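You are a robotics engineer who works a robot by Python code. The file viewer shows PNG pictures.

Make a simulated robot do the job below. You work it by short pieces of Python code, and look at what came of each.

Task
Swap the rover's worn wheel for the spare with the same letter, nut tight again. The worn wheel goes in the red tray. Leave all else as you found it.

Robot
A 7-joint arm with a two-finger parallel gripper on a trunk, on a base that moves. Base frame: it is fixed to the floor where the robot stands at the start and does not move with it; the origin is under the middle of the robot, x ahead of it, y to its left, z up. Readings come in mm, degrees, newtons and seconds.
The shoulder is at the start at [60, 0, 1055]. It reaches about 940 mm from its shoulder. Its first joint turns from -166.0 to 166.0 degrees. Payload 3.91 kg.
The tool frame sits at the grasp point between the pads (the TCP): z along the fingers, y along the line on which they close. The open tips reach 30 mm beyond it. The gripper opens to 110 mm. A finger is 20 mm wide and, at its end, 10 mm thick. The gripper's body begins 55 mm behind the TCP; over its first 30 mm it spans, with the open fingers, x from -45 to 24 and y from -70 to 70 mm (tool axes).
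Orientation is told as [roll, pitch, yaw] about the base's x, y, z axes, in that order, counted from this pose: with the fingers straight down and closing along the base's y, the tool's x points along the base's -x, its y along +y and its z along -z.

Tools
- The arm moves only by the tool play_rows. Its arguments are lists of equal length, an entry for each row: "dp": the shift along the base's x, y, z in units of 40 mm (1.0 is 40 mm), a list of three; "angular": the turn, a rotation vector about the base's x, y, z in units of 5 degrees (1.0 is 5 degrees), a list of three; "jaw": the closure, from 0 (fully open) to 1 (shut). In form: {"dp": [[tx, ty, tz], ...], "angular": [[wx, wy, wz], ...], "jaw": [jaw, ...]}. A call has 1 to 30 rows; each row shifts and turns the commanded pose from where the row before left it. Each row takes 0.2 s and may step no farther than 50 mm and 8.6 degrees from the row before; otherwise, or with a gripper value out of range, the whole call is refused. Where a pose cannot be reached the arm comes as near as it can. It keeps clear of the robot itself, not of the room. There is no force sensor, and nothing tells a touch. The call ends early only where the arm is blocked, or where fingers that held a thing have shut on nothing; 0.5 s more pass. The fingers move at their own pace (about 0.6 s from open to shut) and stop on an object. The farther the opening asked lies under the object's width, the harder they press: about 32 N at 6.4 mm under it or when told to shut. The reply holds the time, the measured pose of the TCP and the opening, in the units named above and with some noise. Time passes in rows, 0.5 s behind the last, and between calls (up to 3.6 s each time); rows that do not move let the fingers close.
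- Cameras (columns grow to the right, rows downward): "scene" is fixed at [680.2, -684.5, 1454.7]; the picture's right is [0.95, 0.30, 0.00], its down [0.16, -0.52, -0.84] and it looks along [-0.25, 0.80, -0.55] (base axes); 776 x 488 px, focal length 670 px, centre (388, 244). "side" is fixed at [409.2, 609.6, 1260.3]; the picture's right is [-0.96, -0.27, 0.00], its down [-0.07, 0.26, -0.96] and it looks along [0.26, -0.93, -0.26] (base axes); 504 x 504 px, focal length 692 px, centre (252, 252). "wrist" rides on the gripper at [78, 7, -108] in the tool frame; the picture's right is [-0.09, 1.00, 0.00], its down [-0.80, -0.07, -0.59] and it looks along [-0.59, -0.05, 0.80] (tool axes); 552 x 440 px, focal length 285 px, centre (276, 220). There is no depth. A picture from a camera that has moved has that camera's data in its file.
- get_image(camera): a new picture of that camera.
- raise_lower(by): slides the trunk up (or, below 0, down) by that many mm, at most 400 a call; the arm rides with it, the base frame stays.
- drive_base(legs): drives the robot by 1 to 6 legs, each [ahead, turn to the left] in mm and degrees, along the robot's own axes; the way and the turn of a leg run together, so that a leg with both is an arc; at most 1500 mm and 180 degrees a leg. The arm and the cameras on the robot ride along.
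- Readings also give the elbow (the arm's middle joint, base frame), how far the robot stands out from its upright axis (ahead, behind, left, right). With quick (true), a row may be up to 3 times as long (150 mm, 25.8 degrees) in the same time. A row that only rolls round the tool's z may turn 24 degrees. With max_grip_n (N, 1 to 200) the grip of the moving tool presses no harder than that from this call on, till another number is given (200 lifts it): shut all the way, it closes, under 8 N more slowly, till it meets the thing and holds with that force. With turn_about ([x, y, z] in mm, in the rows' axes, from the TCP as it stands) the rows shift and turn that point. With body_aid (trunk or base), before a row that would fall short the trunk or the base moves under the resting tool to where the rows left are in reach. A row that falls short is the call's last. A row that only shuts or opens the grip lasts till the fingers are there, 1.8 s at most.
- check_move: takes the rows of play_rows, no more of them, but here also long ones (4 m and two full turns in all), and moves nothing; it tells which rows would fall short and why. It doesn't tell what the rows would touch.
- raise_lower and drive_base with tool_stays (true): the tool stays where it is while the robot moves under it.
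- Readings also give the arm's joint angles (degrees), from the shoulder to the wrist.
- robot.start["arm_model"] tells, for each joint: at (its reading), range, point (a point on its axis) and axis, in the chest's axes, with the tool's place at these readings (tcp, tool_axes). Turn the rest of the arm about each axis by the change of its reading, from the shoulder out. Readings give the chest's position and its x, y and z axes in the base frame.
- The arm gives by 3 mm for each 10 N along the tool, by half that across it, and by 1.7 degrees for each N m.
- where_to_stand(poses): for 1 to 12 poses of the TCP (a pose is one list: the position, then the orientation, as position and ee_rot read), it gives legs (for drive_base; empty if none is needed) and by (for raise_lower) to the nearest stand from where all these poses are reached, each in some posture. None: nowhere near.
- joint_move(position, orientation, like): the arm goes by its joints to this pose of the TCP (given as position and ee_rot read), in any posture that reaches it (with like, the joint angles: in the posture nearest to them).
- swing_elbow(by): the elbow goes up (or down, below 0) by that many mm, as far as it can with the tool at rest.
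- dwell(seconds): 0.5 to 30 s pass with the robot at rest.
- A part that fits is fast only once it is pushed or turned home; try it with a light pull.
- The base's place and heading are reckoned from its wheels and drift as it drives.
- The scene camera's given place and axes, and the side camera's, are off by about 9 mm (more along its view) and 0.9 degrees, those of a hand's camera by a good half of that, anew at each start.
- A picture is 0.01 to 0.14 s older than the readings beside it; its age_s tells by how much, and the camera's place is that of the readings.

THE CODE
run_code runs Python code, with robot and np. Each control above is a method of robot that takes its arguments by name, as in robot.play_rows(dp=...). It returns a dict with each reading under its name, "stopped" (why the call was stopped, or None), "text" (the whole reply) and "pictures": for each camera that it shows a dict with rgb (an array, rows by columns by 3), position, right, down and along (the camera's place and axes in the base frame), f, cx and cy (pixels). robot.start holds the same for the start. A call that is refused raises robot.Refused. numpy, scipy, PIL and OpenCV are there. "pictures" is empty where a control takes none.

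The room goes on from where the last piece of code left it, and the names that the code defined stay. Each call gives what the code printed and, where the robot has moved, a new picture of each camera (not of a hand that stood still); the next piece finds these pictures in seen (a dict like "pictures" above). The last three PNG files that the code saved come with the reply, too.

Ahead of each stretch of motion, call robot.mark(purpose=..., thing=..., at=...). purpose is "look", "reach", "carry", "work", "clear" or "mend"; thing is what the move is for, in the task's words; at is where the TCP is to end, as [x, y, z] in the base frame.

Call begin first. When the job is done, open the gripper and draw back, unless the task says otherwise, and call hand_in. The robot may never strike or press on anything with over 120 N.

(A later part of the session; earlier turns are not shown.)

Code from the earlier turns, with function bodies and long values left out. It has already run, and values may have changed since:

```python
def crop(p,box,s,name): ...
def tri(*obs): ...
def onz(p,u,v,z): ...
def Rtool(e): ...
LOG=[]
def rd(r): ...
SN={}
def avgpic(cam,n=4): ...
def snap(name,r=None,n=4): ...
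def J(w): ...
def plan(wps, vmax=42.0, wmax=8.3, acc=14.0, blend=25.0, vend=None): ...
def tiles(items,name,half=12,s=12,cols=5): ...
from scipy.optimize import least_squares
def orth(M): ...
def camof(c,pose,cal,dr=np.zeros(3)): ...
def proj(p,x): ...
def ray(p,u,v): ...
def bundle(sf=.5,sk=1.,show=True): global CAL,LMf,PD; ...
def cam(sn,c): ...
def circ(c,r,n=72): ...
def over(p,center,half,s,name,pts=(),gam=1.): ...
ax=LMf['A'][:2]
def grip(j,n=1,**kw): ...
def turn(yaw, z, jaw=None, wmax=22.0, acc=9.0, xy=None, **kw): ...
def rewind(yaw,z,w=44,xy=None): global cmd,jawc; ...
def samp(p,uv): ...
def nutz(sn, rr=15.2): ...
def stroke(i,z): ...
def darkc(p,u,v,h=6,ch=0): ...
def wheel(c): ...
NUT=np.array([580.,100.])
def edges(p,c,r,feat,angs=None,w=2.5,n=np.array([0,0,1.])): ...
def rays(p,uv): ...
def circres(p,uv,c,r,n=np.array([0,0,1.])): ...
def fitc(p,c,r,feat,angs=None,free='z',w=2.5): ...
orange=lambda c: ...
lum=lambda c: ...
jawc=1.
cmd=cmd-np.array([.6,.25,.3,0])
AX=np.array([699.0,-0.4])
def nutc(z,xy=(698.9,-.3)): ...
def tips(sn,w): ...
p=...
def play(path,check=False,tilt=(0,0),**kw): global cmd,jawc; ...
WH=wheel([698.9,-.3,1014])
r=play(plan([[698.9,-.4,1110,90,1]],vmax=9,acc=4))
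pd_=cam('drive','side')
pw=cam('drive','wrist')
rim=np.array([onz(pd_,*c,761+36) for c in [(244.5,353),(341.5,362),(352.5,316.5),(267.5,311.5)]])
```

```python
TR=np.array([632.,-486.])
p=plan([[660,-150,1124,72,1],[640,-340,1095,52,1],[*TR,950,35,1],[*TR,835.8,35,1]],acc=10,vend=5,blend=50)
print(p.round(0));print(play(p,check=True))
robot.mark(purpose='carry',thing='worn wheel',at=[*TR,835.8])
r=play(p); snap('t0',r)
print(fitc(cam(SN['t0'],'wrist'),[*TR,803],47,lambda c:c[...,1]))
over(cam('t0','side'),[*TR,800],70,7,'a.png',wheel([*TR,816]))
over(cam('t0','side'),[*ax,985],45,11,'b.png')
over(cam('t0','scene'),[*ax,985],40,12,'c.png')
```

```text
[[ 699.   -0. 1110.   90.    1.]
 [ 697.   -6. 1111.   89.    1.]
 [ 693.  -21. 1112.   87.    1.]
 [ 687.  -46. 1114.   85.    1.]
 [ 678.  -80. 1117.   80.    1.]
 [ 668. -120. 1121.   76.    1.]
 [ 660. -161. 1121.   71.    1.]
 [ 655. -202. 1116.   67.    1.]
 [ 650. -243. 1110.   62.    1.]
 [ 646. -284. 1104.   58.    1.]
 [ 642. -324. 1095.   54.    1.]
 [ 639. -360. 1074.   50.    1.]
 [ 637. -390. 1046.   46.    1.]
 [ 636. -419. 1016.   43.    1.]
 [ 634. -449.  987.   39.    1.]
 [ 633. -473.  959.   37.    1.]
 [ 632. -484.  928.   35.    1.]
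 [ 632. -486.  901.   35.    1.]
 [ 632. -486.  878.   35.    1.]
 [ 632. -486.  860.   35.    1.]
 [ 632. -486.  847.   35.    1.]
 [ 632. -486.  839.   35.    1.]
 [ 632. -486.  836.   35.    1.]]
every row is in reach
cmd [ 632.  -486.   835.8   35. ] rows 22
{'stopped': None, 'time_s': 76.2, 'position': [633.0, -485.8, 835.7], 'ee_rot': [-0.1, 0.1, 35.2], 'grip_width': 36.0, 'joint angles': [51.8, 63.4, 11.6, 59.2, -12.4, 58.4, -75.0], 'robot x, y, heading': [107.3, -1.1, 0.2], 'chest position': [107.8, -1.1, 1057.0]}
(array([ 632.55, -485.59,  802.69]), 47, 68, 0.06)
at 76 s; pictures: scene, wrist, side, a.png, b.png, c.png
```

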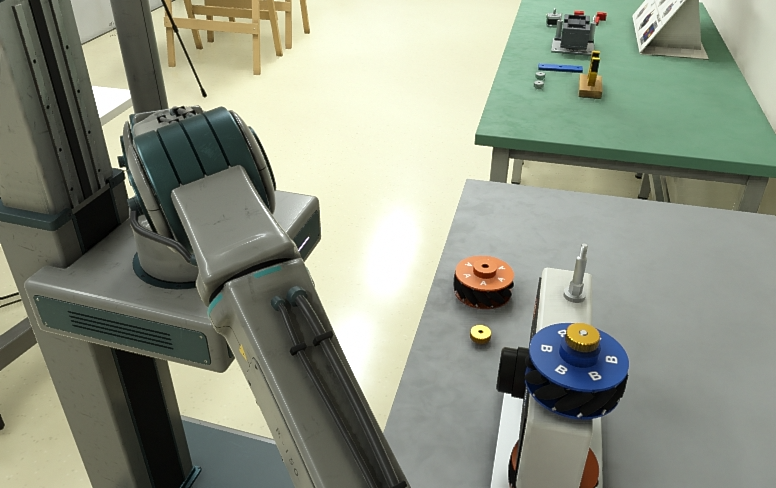

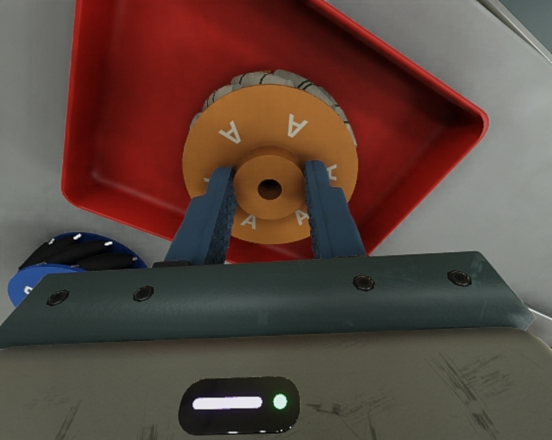

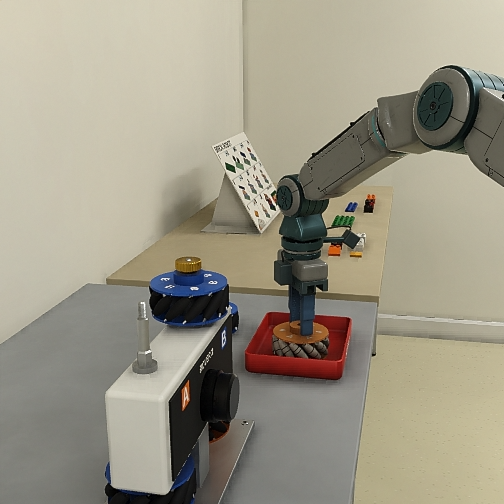

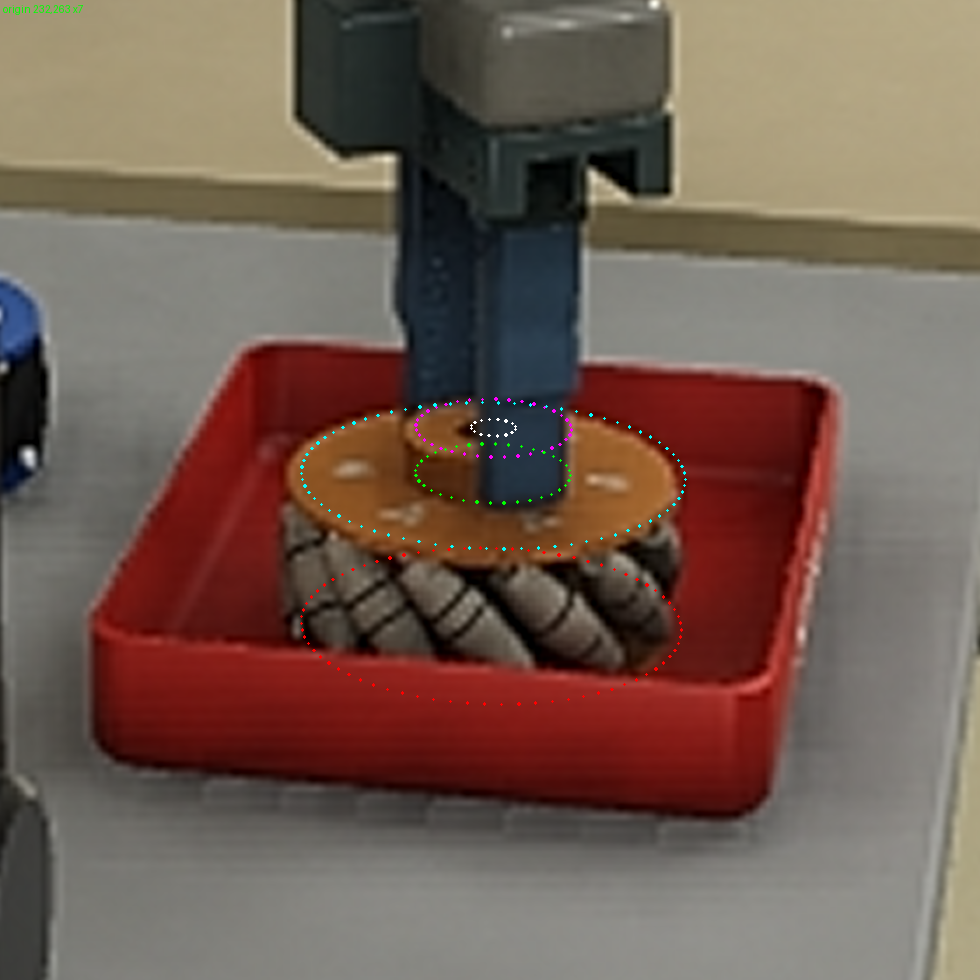

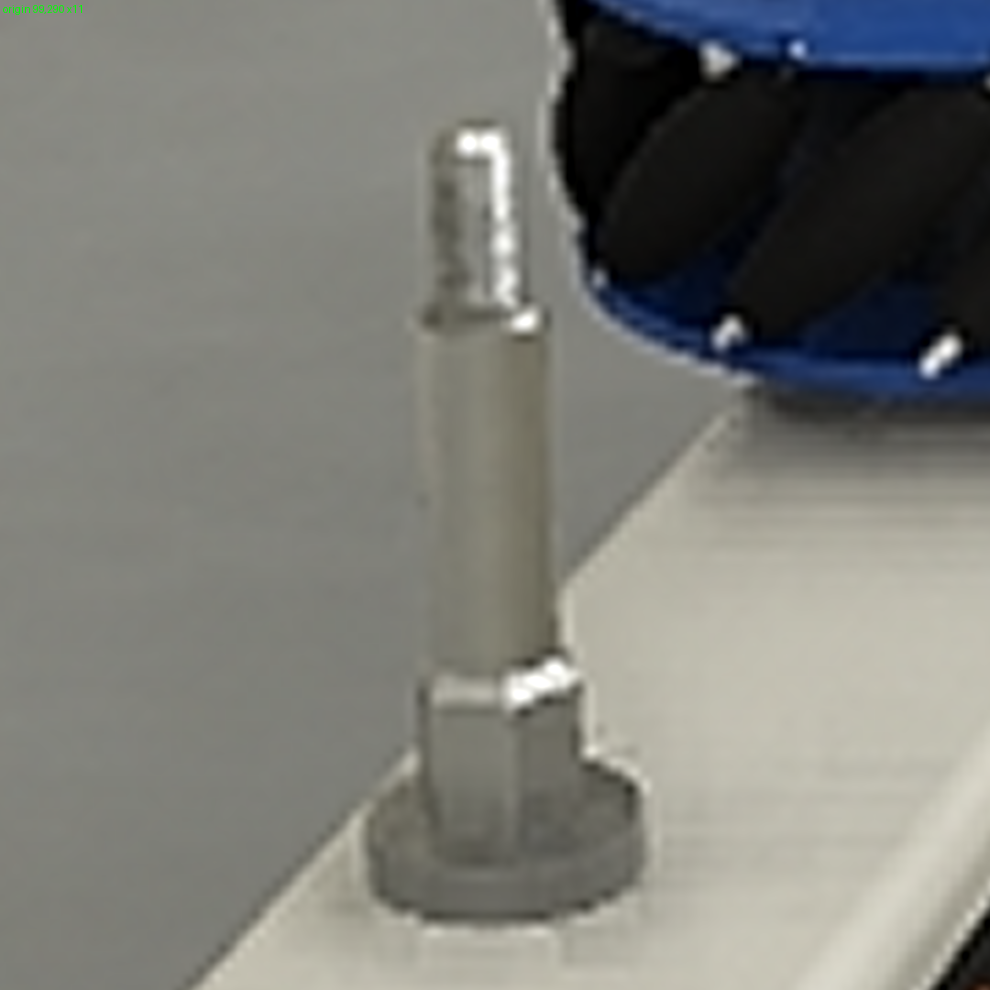

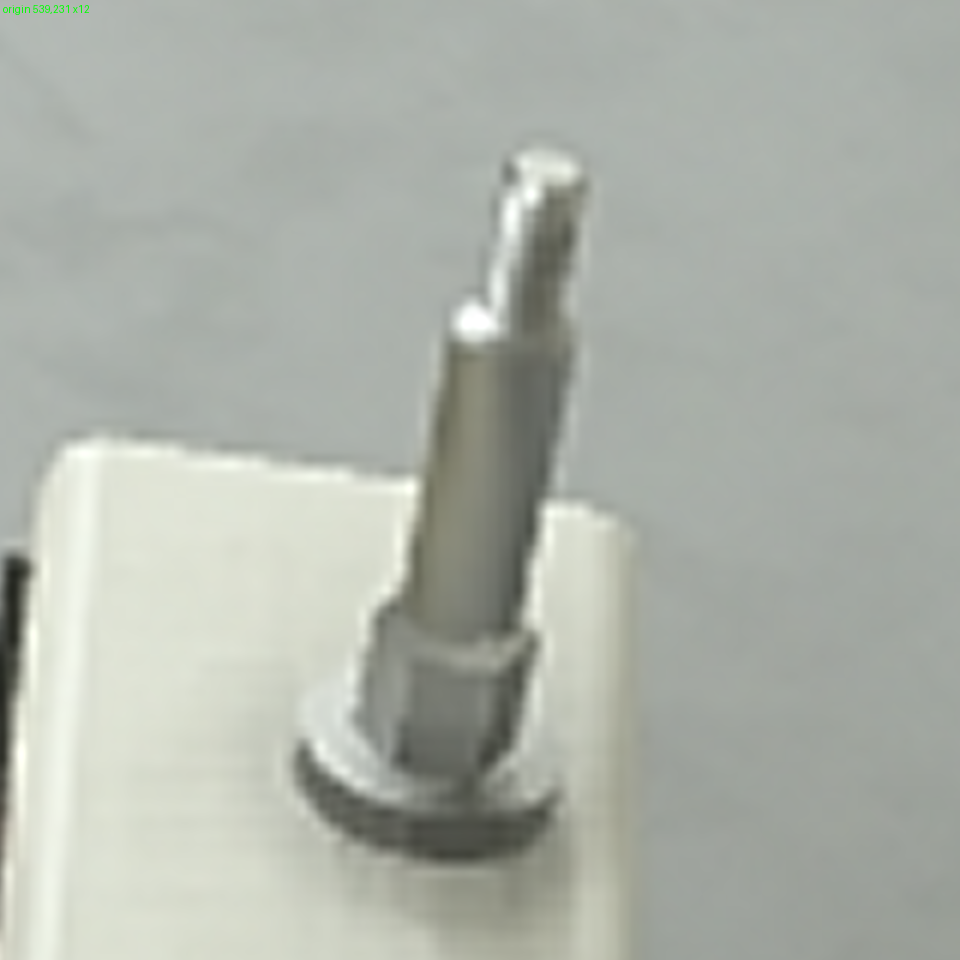

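```python
def letters(p,c,rs=np.arange(28,36,.5),mask=None):
    a=np.radians(np.arange(0,360,.5)); X=np.stack(np.broadcast_arrays(c[0]+rs[:,None]*np.cos(a),c[1]+rs[:,None]*np.sin(a),c[2]+0*a),-1)
    col=samp(p,proj(p,X)); b=col[...,2]/np.maximum(col[...,0],1); ok=(col[...,0]>col[...,2]+5)
    w_=np.clip(b-np.median(b[ok])-.08,0,1)*ok; w_=w_.mean(0)
    ph=np.degrees(np.angle((w_*np.exp(6j*a)).sum()))/6%60; each=[]
    for k in range(6):
        d=(np.degrees(a)-ph-60*k+180)%360-180; m=np.abs(d)<15
        each.append((round(float(ph+(w_[m]*d[m]).sum()/max(w_[m].sum(),1e-9)),1),round(float(w_[m].sum()),1)))
    return round(ph,1),each
for sn,c in (('hover','wrist'),('hover','scene'),('hover','side'),('w0','wrist')): print('worn',sn,c,letters(cam(sn,c),[698.9,-.3,993]))
for sn,c in (('hover','wrist'),('hover','scene'),('n0open','wrist'),('n10','wrist')): print('spare',sn,c,letters(cam(sn,c),LMf['spare']-[0,0,12]))
def hexp(a0,R=8.):
    return np.array([[698.9+R*np.cos(np.radians(a0+60*k)),-.3+R*np.sin(np.radians(a0+60*k)),z] for k in range(6) for z in np.arange(953,967,2.)])
a0=letters(cam('hover','wrist'),[698.9,-.3,993])[0]
over(cam('t0','side'),[*ax,962],22,20,'a.png',[hexp(a0),hexp(a0+30),circ([698.9,-.3,953],13,24)])
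over(cam('t0','scene'),[*ax,962],22,20,'b.png',[hexp(a0),hexp(a0+30),circ([698.9,-.3,953],13,24)])
```

```text
worn hover wrist (np.float64(3.0), [(2.5, 6.9), (2.9, 6.6), (3.4, 7.2), (3.5, 7.3), (3.2, 7.3), (2.6, 6.4)])
worn hover scene (np.float64(3.3), [(3.4, 5.5), (-3.8, 0.4), (4.3, 3.3), (3.3, 6.2), (3.1, 5.7), (3.3, 3.6)])
worn hover side (np.float64(3.1), [(1.7, 6.5), (2.2, 5.5), (2.8, 5.7), (4.3, 6.2), (4.7, 5.5), (3.1, 0.0)])
worn w0 wrist (np.float64(3.3), [(15.4, 0.4), (2.6, 6.8), (2.1, 7.4), (16.0, 0.9), (3.3, 6.1), (3.6, 6.4)])
spare hover wrist (np.float64(37.2), [(37.9, 9.2), (37.9, 9.2), (37.2, 8.1), (36.5, 8.5), (36.3, 7.5), (37.2, 8.0)])
spare hover scene (np.float64(37.1), [(38.9, 6.7), (37.1, 0.0), (36.5, 8.7), (36.1, 8.1), (36.8, 5.5), (37.6, 6.5)])
spare n0open wrist (np.float64(37.3), [(37.9, 7.9), (37.8, 7.5), (37.7, 5.7), (36.6, 7.2), (36.6, 6.4), (37.2, 7.0)])
spare n10 wrist (np.float64(37.2), [(37.9, 7.9), (37.1, 6.9), (36.7, 5.6), (36.4, 6.5), (37.2, 6.1), (37.8, 6.6)])
at 76 s; pictures: a.png, b.png
```

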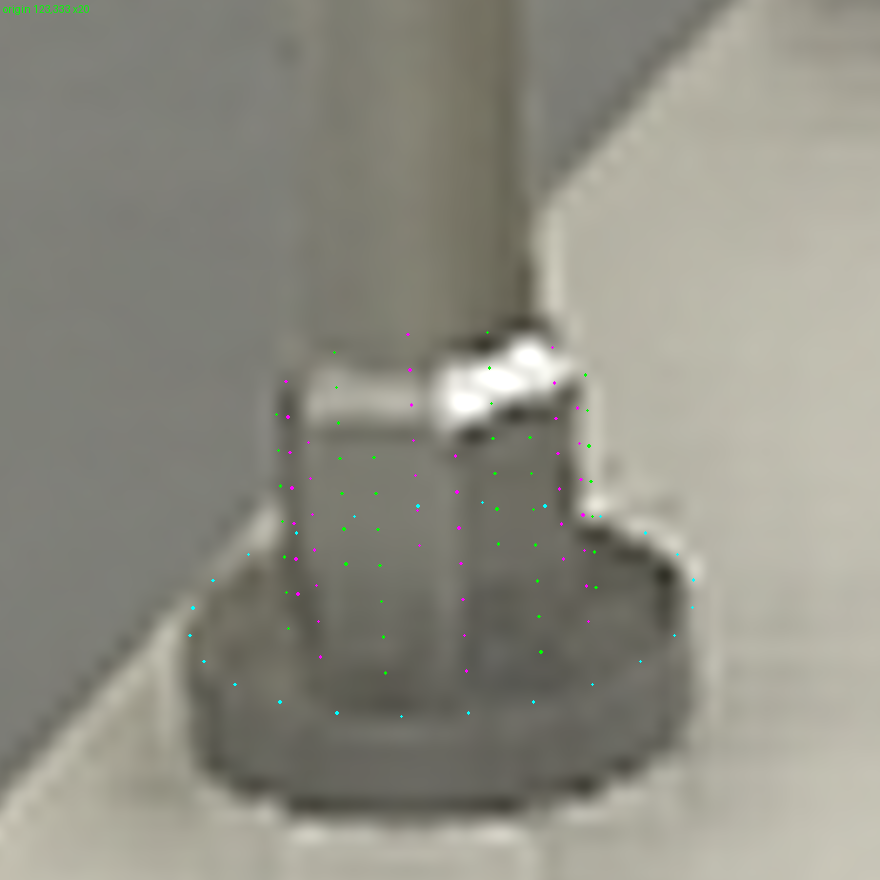

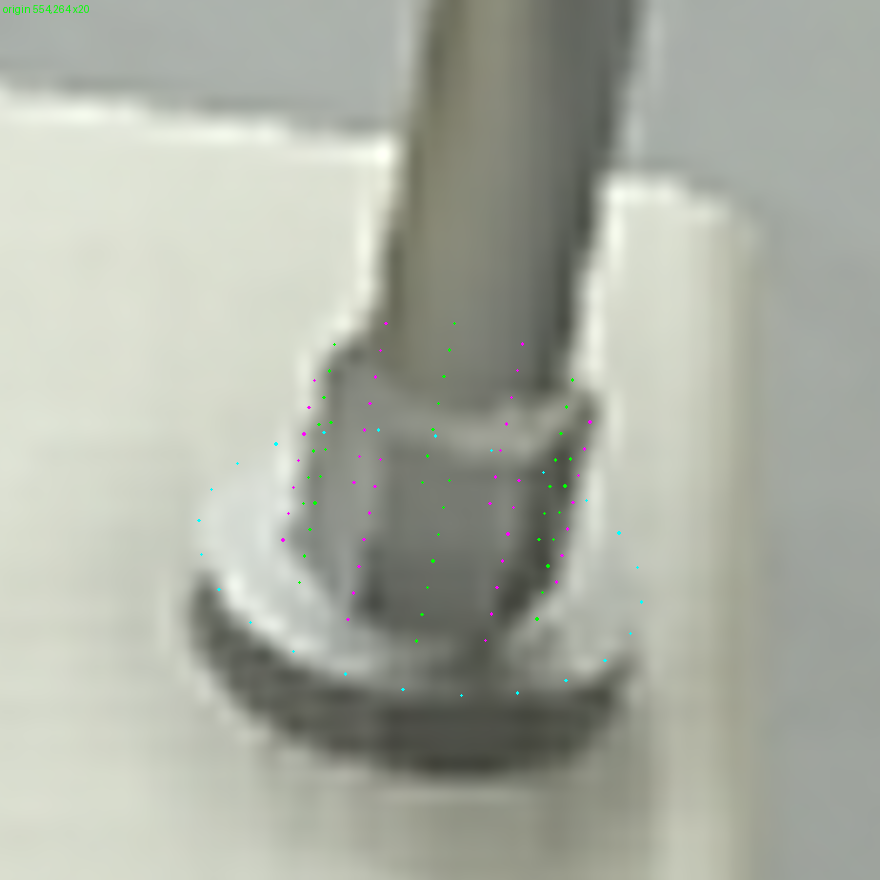

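```python
robot.mark(purpose='clear',thing='worn wheel',at=[*TR,835.8])
r=grip(J(54)); snap('t1',r)
print(fitc(cam(SN['t1'],'wrist'),[*TR,803],47,lambda c:c[...,1]))
SP=np.array([562.4,217.7]); j=J(54)
p=plan([[*TR,895,35,j],[555,-300,930,42,j],[550,80,925,58,j],[*SP,895,64.1,j],[*SP,835,64.1,j]],acc=12,vend=7,blend=36)
print(p.round(0)[[1,2,3,4,-6,-5,-4,-3]]);print(play(p,check=True))
robot.mark(purpose='reach',thing='spare wheel A',at=[*SP,833])
r=play(p); snap('s0',r)
f=fitc(cam(SN['s0'],'wrist'),[*SP,801],47,orange); print(f, letters(cam(SN['s0'],'wrist'),f[0]))
WH=wheel([*SP,813])
over(cam('s0','scene'),[*SP,800],45,10,'a.png',WH+[tips('s0',54)]);over(cam('s0','wrist'),(270,170),100,5,'b.png',WH)
```

```text
cmd [ 632.  -486.   835.8   35. ] rows 1
{'stopped': None, 'time_s': 76.8, 'position': [633.0, -485.4, 834.3], 'ee_rot': [0.0, 0.1, 35.2], 'grip_width': 54.1, 'joint angles': [51.8, 63.6, 11.6, 59.2, -12.4, 58.3, -75.0], 'robot x, y, heading': [107.3, -1.1, 0.2], 'chest position': [107.9, -1.2, 1056.8]}
(array([ 632.6 , -485.49,  804.77]), 47, 69, 0.05)
[[ 632. -486.  843.   35.    1.]
 [ 632. -486.  860.   35.    1.]
 [ 630. -480.  888.   35.    1.]
 [ 616. -447.  902.   36.    1.]
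 [ 559.  184.  902.   63.    1.]
 [ 562.  211.  889.   64.    1.]
 [ 562.  217.  867.   64.    1.]
 [ 562.  218.  850.   64.    1.]]
every row is in reach
cmd [562.4 217.7 835.   64.1] rows 25
{'stopped': None, 'time_s': 82.2, 'position': [563.4, 217.3, 835.6], 'ee_rot': [-0.2, 0.1, 63.9], 'grip_width': 54.1, 'joint angles': [-13.2, 38.7, 19.2, 116.2, -25.5, 29.0, -12.8], 'robot x, y, heading': [107.3, -1.1, 0.2], 'chest position': [108.0, -0.9, 1056.5]}
(array([561.2 , 219.52, 799.22]), 47, 73, 0.11) (np.float64(37.4), [(37.4, 13.5), (36.6, 13.9), (45.9, 1.8), (36.9, 12.3), (37.8, 12.5), (38.0, 7.1)])
at 82 s; pictures: scene, wrist, side, a.png, b.png
```

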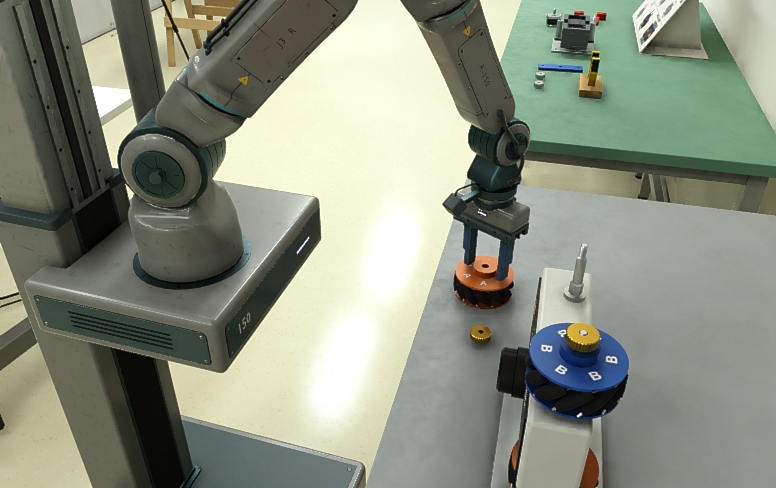

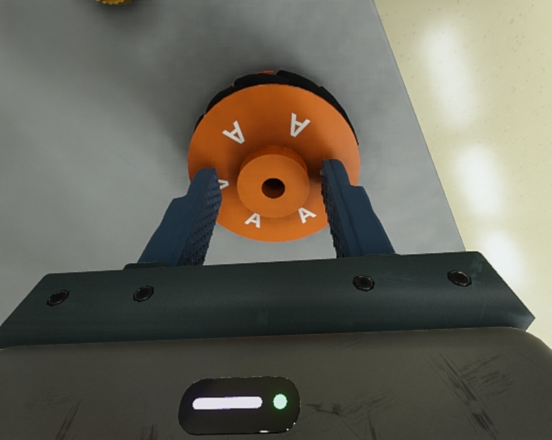

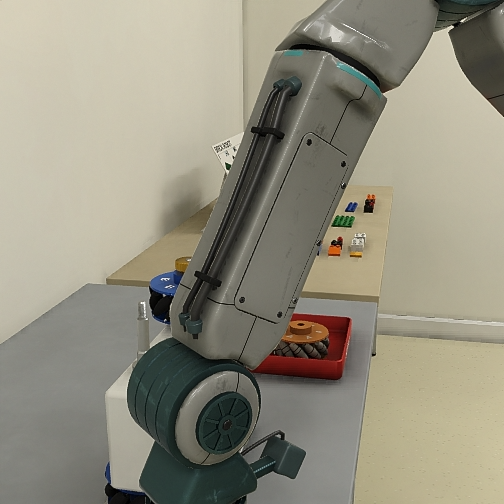

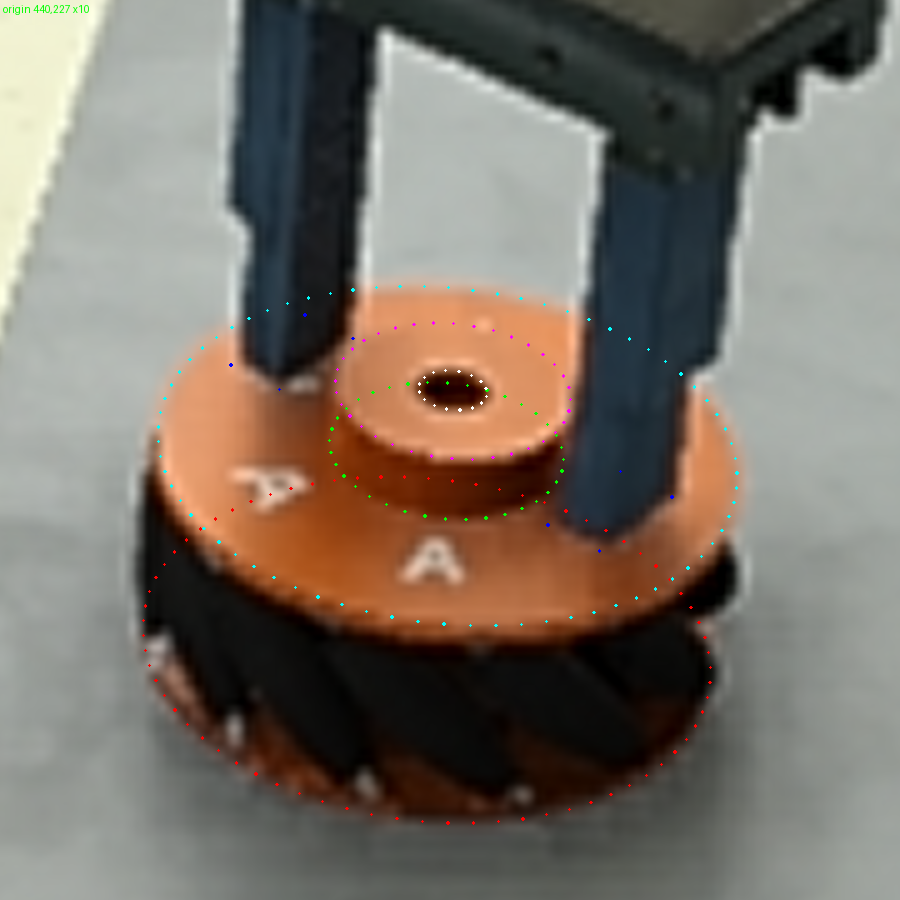

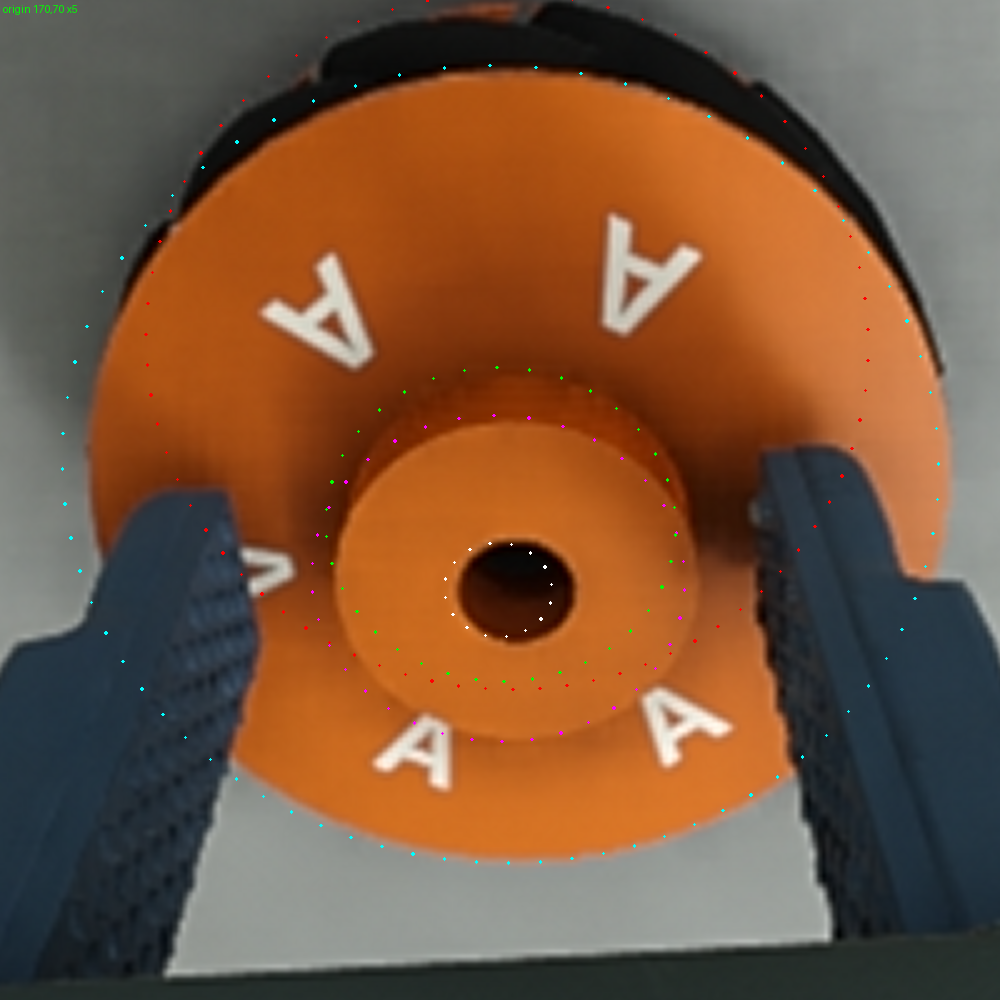

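```python
g=[561.0,219.1,832.8,64.1]
r=play([[*cmd,jawc],[*g,J(48)],[*g,J(43)],[*g,1.]]); snap('s1',r)
f=fitc(cam(SN['s1'],'wrist'),[*g[:2],800],47,orange); print(f)
assert 34<r['grip_width']<39
p=plan([[561,219.1,880,66,1],[590,170,1070,80,1],[650,70,1122,88,1],[698.9,-.4,1122,90,1],[698.9,-.4,1101,90,1]],acc=10,vend=5,blend=26)
print(p.round(0)[-10:]);print(play(p,check=True))
robot.mark(purpose='carry',thing='spare wheel A',at=[*AX,1025])
r=play(p); snap('s2',r)
f=fitc(cam(SN['s2'],'wrist'),[*AX,1068],47,orange); print(f, letters(cam(SN['s2'],'wrist'),f[0]))
WH=wheel([698.9,-.3,1081])
over(cam('s2','side'),[*ax,1040],60,8,'a.png',WH);over(cam('s2','scene'),[*ax,1045],55,9,'b.png',WH);over(cam('s2','wrist'),(270,170),100,5,'c.png',WH)
```

```text
cmd [561.  219.1 832.8  64.1] rows 3
{'stopped': None, 'time_s': 83.5, 'position': [563.0, 220.1, 833.2], 'ee_rot': [-0.3, 0.1, 63.9], 'grip_width': 37.5, 'joint angles': [-13.7, 38.9, 19.0, 116.2, -25.6, 28.8, -12.4], 'robot x, y, heading': [107.3, -1.1, 0.2], 'chest position': [107.9, -1.0, 1056.5]}
(array([560.9 , 219.17, 798.53]), 47, 70, 0.09)
[[ 606.  143. 1084.   82.    1.]
 [ 625.  112. 1100.   85.    1.]
 [ 641.   84. 1114.   87.    1.]
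 [ 657.   60. 1122.   88.    1.]
 [ 672.   38. 1122.   89.    1.]
 [ 684.   21. 1122.   89.    1.]
 [ 693.    7. 1120.   90.    1.]
 [ 698.    1. 1111.   90.    1.]
 [ 699.   -0. 1104.   90.    1.]
 [ 699.   -0. 1101.   90.    1.]]
every row is in reach
cmd [ 698.9   -0.4 1101.    90. ] rows 18
{'stopped': None, 'time_s': 87.6, 'position': [701.6, -0.5, 1100.8], 'ee_rot': [0.2, -0.1, 89.7], 'grip_width': 37.5, 'joint angles': [21.9, 27.0, 31.1, 85.1, -14.2, 72.0, -78.7], 'robot x, y, heading': [107.3, -1.1, 0.2], 'chest position': [108.2, -1.0, 1056.6]}
(array([ 698.75,   -0.39, 1066.69]), 47, 71, 0.11) (np.float64(2.5), [(-4.0, 2.0), (3.2, 11.8), (2.8, 14.3), (2.5, 8.6), (2.9, 10.3), (3.8, 11.1)])
at 88 s; pictures: scene, wrist, side, a.png, b.png, c.png
```

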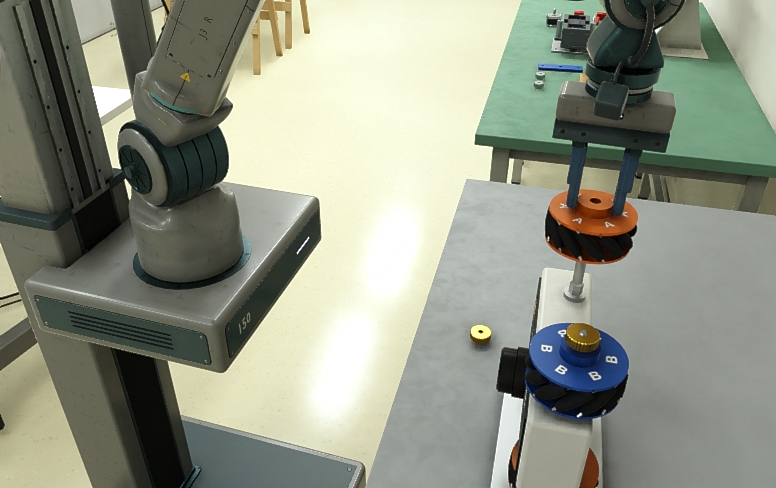

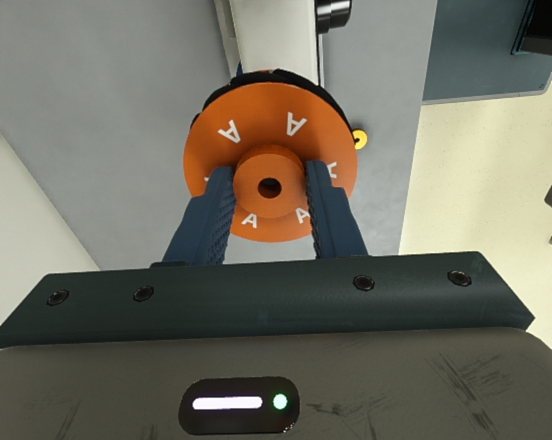

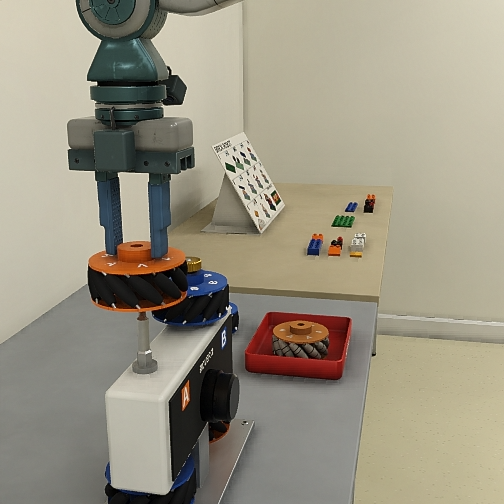

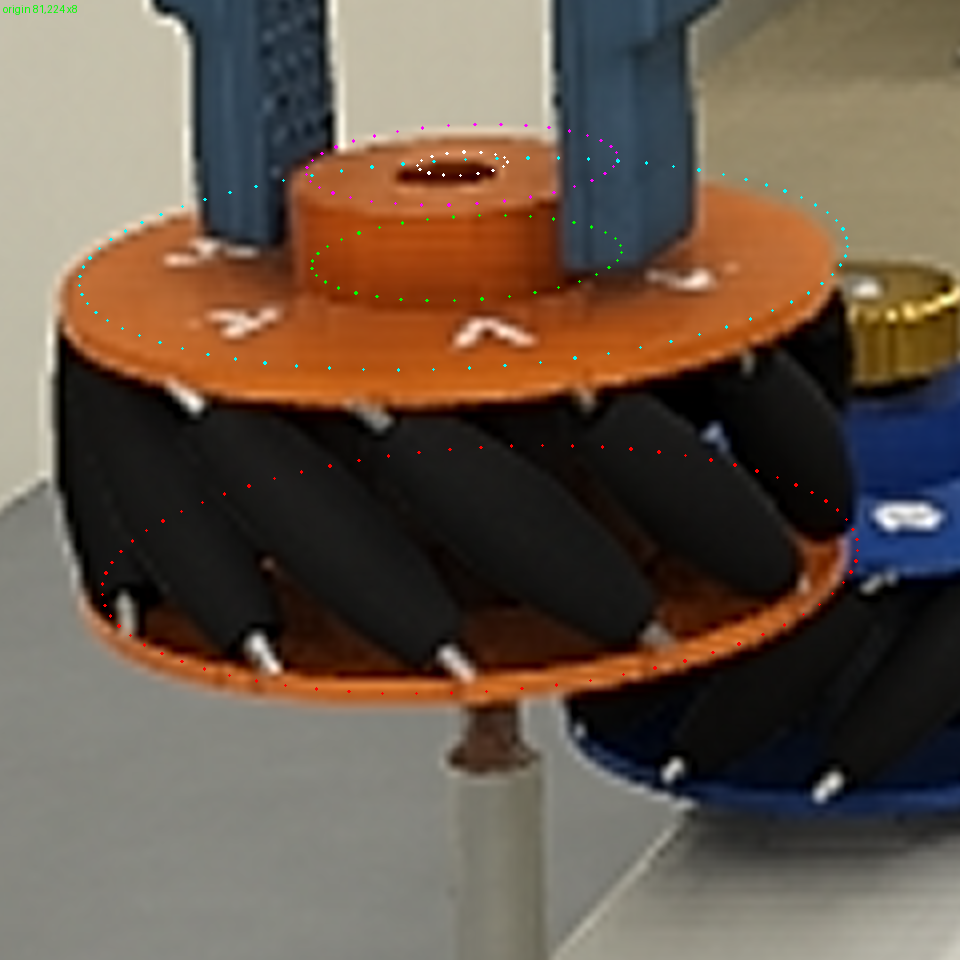

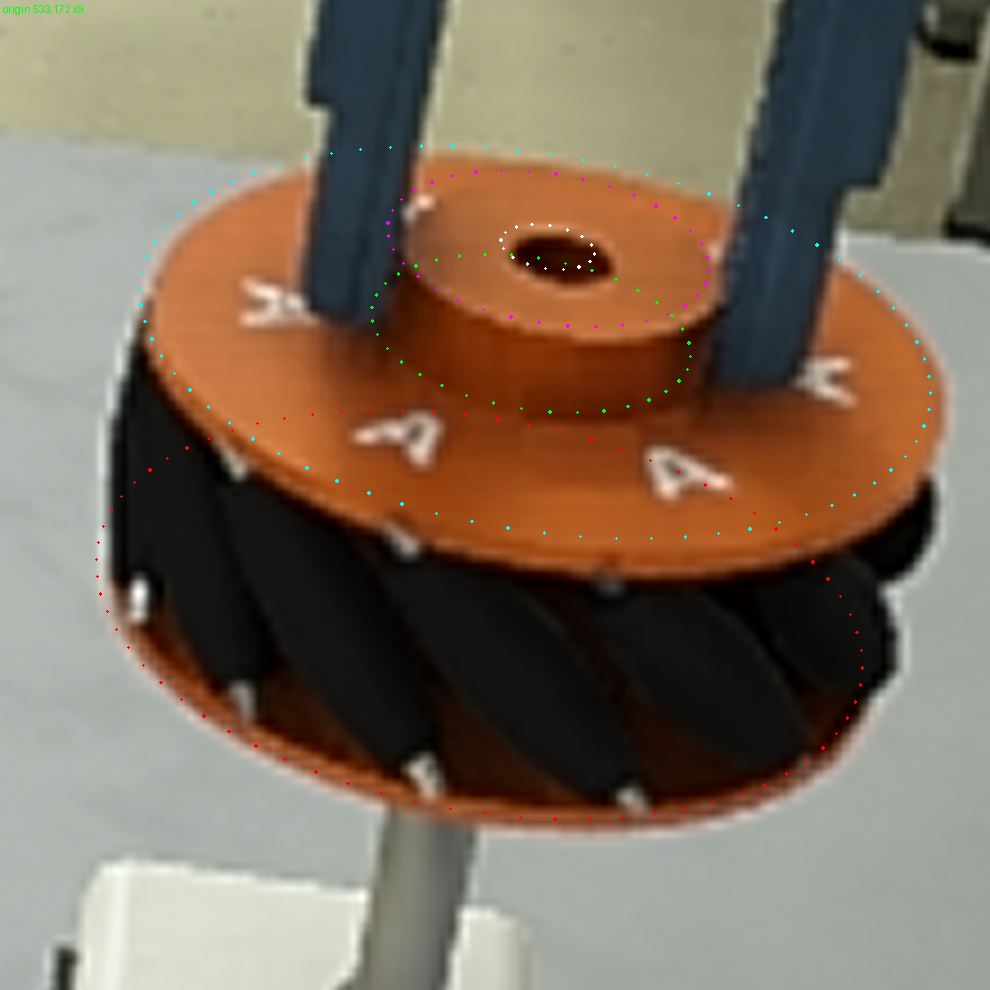

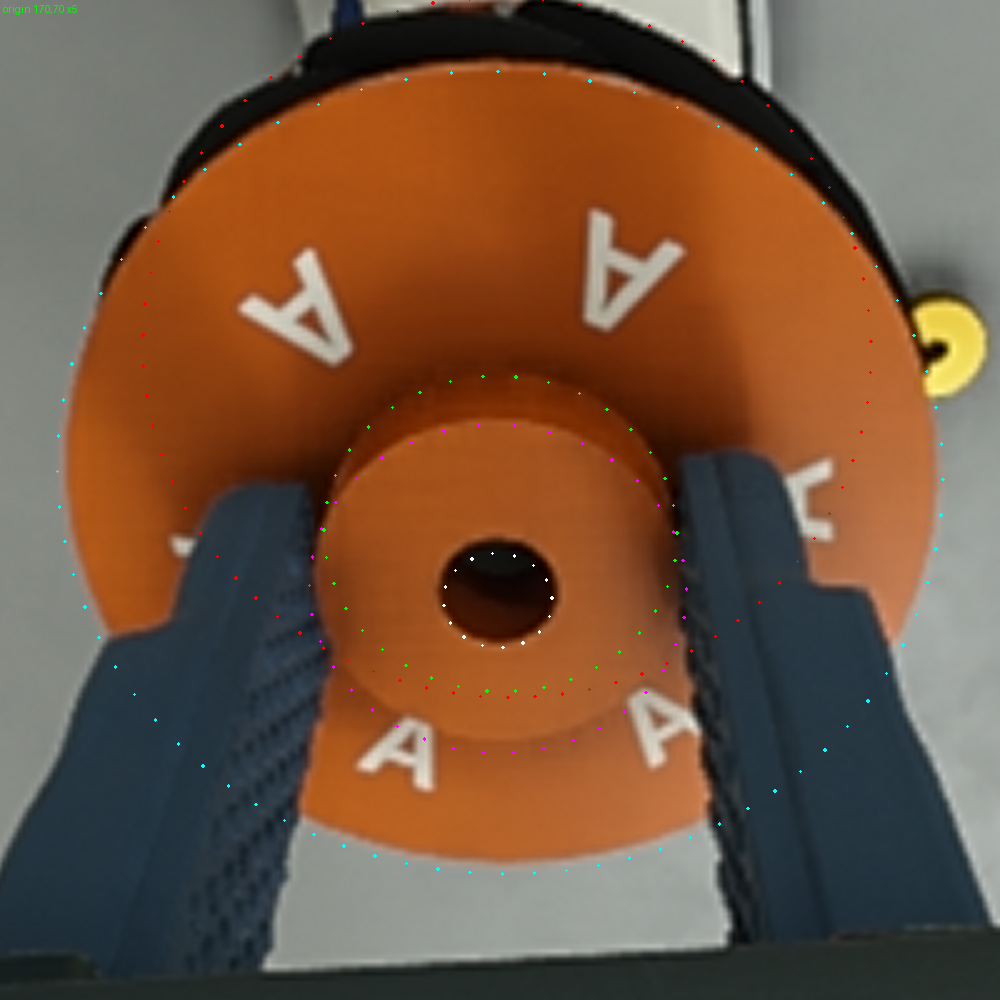

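```python
def hole(sn,guess,h=(8,3.2),hs=(7,4.5)):
    ob=[]
    for c,(hx,hy) in (('side',h),('scene',hs)):
        p=cam(SN[sn],c); u,v=proj(p,guess)
        for _ in range(6):
            xx,yy=np.meshgrid(u+np.arange(-hx,hx+.01,.2),v+np.arange(-hy,hy+.01,.2)); a=samp(p,np.stack([xx,yy],-1))[...,0]
            ins=((xx-u)/hx)**2+((yy-v)/hy)**2<1
            lo=a[ins].min();hi=np.percentile(a[ins],85);m=np.clip((lo+(hi-lo)*.75-a)/((hi-lo)*.4),0,1)*ins
            u,v=(m*xx).sum()/m.sum(),(m*yy).sum()/m.sum()
        ob.append((p,u,v))
    return tri(*ob),[(round(o[1],2),round(o[2],2)) for o in ob]
print(hole('w3',[699,0,1089]));print(hole('s2',[700.8,0,1079.7]))
def fitmulti(sn,c,r,spec,feat):
    c=np.array(c,float)
    for it_ in range(3):
        E=[(cam(SN[sn],k),edges(cam(SN[sn],k),c,r,feat,a,2.5)) for k,a in spec]
        so=least_squares(lambda x:np.concatenate([circres(p,uv,x,r) for p,uv in E]),c,loss='cauchy',f_scale=.3);c=so.x
    return c.round(2),round(float(np.median(np.abs(so.fun))),2)
spec=[('side',np.arange(35,195,3.)),('scene',np.arange(190,350,3.))]
print('bottom rim: start',fitmulti('hover',[699,0,953],47.3,spec,orange),'w3',fitmulti('w3',[699,0,1037],47.3,spec,orange),'now',fitmulti('s2',[700.8,0,1027.7],47.3,spec,orange))
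```

```text
((array([ 698.9,    0.4, 1090. ]), [0.2, 0.2]), [(np.float64(137.82), np.float64(235.7)), (np.float64(595.13), np.float64(192.03))])
((array([ 700.9,   -0.2, 1079.5]), [0.1, 0.1]), [(np.float64(136.93), np.float64(245.74)), (np.float64(595.42), np.float64(200.85))])
bottom rim: start (array([699.07,  -0.54, 952.52]), 0.16) w3 (array([ 698.89,    0.66, 1038.04]), 0.15) now (array([ 700.83,    0.17, 1027.57]), 0.25)
at 88 s; pictures: none, as the robot has not moved
```

```python
r=play(plan([[697.1,-.8,1096,90,1],[697.1,-.8,1081,90,1]],vmax=6,acc=5,blend=3)); snap('s3',r)
print(hole('s3',[699,0,1059.5]),fitmulti('s3',[699,0,1007.6],47.3,spec,orange),fitc(cam(SN['s3'],'wrist'),[*cmd[:2],cmd[2]-34],47,orange))
WH=wheel([698.9,-.3,1059.5])
over(cam('s3','side'),[*ax,1020],60,8,'a.png',WH)
```

```text
cmd [ 697.1   -0.8 1081.    90. ] rows 5
{'stopped': None, 'time_s': 88.8, 'position': [699.2, -0.3, 1078.5], 'ee_rot': [0.2, -0.1, 89.7], 'grip_width': 37.5, 'joint angles': [22.0, 27.5, 30.8, 87.8, -14.5, 68.9, -78.4], 'robot x, y, heading': [107.3, -1.1, 0.2], 'chest position': [108.3, -1.0, 1056.6]}
((array([ 698.6,   -0.5, 1059. ]), [0.1, 0.1]), [(np.float64(140.19), np.float64(265.61)), (np.float64(590.02), np.float64(216.66))]) (array([ 698.56,   -0.34, 1007.15]), 0.25) (array([ 696.93,   -0.81, 1046.72]), 47, 71, 0.11)
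at 89 s; pictures: scene, wrist, side, a.png
```

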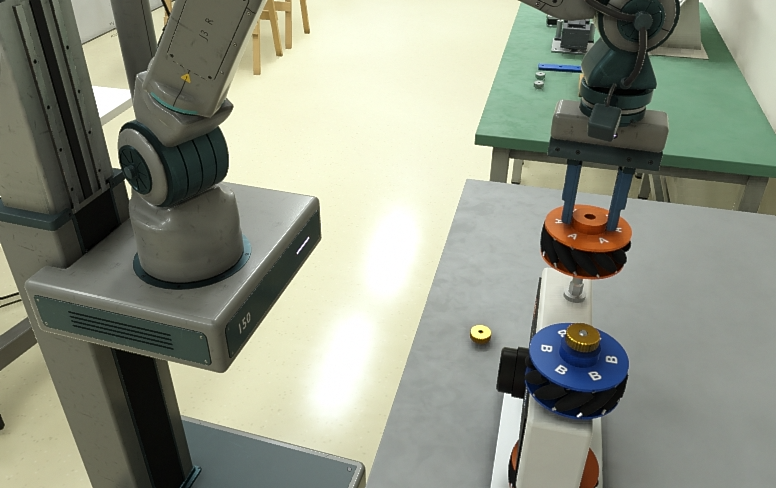

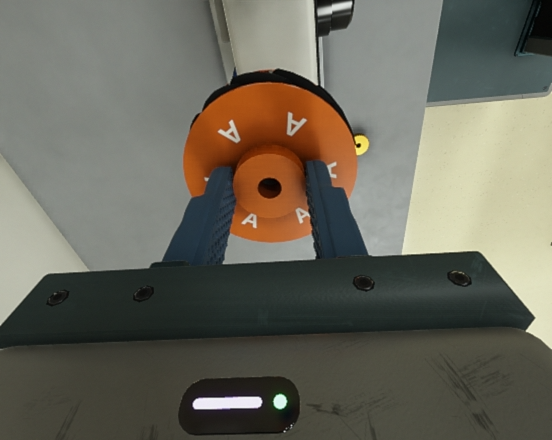

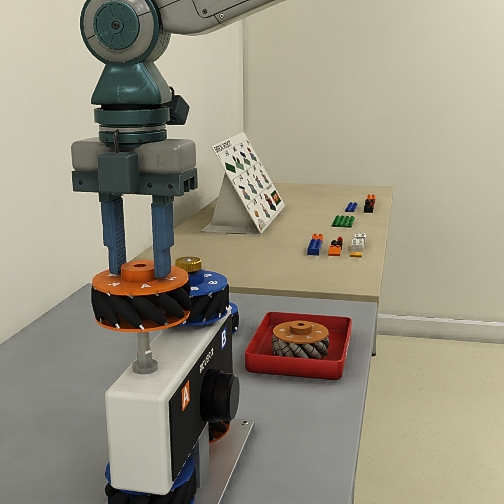

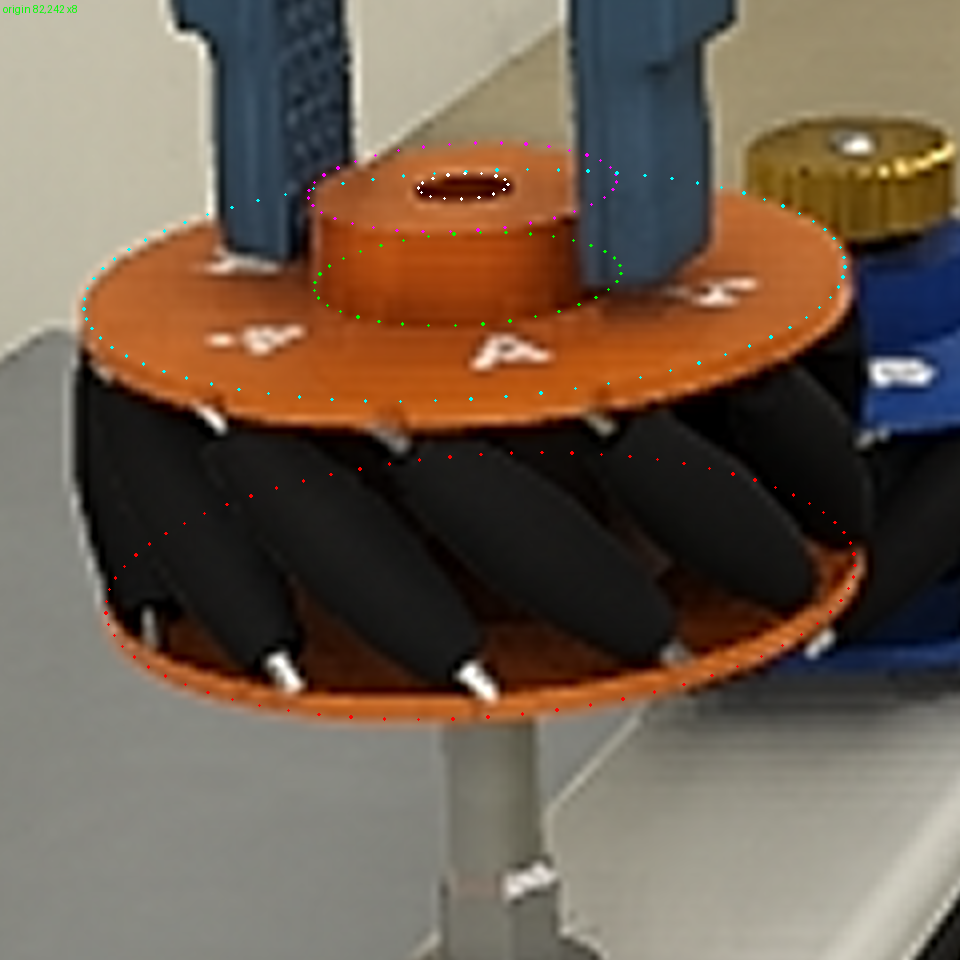

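```python
for nm,z in (('s4',1058),('s5',1036.5),('s6',1024.3)):
    r=play(plan([[697.55,-.85,z,90,1]],vmax=7,acc=6)); snap(nm,r)
    f=fitmulti(nm,[699,-.5,max(z-73.8,952.5)],47.3,spec,orange); print(f,fitc(cam(SN[nm],'wrist'),[*cmd[:2],cmd[2]-34],47,orange))
    if r['stopped'] or f[0][2]>z-73.8+1.5 or f[1]>.45 or r['position'][2]>z+2: break
WH=wheel([698.9,-.3,max(z-21.8,1005)])
over(cam(nm,'side'),[*ax,z-50],60,8,'a.png',WH);over(cam(nm,'wrist'),(270,170),100,5,'c.png')
```

```text
cmd [ 697.55   -0.85 1058.     90.  ] rows 5
{'stopped': None, 'time_s': 90.3, 'position': [700.3, 0.5, 1058.4], 'ee_rot': [0.1, -0.1, 89.7], 'grip_width': 37.5, 'joint angles': [21.9, 28.6, 30.3, 90.0, -15.2, 65.7, -77.8], 'robot x, y, heading': [107.3, -1.1, 0.2], 'chest position': [108.2, -1.0, 1056.6]}
(array([699.02,  -0.89, 984.27]), 0.18) (array([ 697.39,   -0.83, 1023.72]), 47, 69, 0.11)
cmd [ 697.55   -0.85 1036.5    90.  ] rows 4
{'stopped': None, 'time_s': 91.5, 'position': [700.5, -0.6, 1035.8], 'ee_rot': [0.1, -0.1, 89.6], 'grip_width': 37.5, 'joint angles': [21.6, 29.7, 29.8, 91.8, -15.9, 62.8, -77.2], 'robot x, y, heading': [107.3, -1.1, 0.2], 'chest position': [108.1, -1.0, 1056.6]}
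(array([699.08,  -1.07, 963.51]), 0.2) (array([ 697.39,   -0.81, 1002.21]), 47, 71, 0.1)
cmd [ 697.55   -0.85 1024.3    90.  ] rows 3
{'stopped': None, 'time_s': 92.2, 'position': [699.7, -0.7, 1024.3], 'ee_rot': [0.0, -0.1, 89.6], 'grip_width': 37.5, 'joint angles': [21.4, 30.4, 29.5, 92.6, -16.3, 61.3, -76.9], 'robot x, y, heading': [107.3, -1.1, 0.2], 'chest position': [107.8, -1.0, 1056.7]}
(array([698.94,  -0.82, 952.6 ]), 0.15) (array([697.38,  -0.82, 990.02]), 47, 71, 0.1)
at 92 s; pictures: scene, wrist, side, a.png, c.png
```

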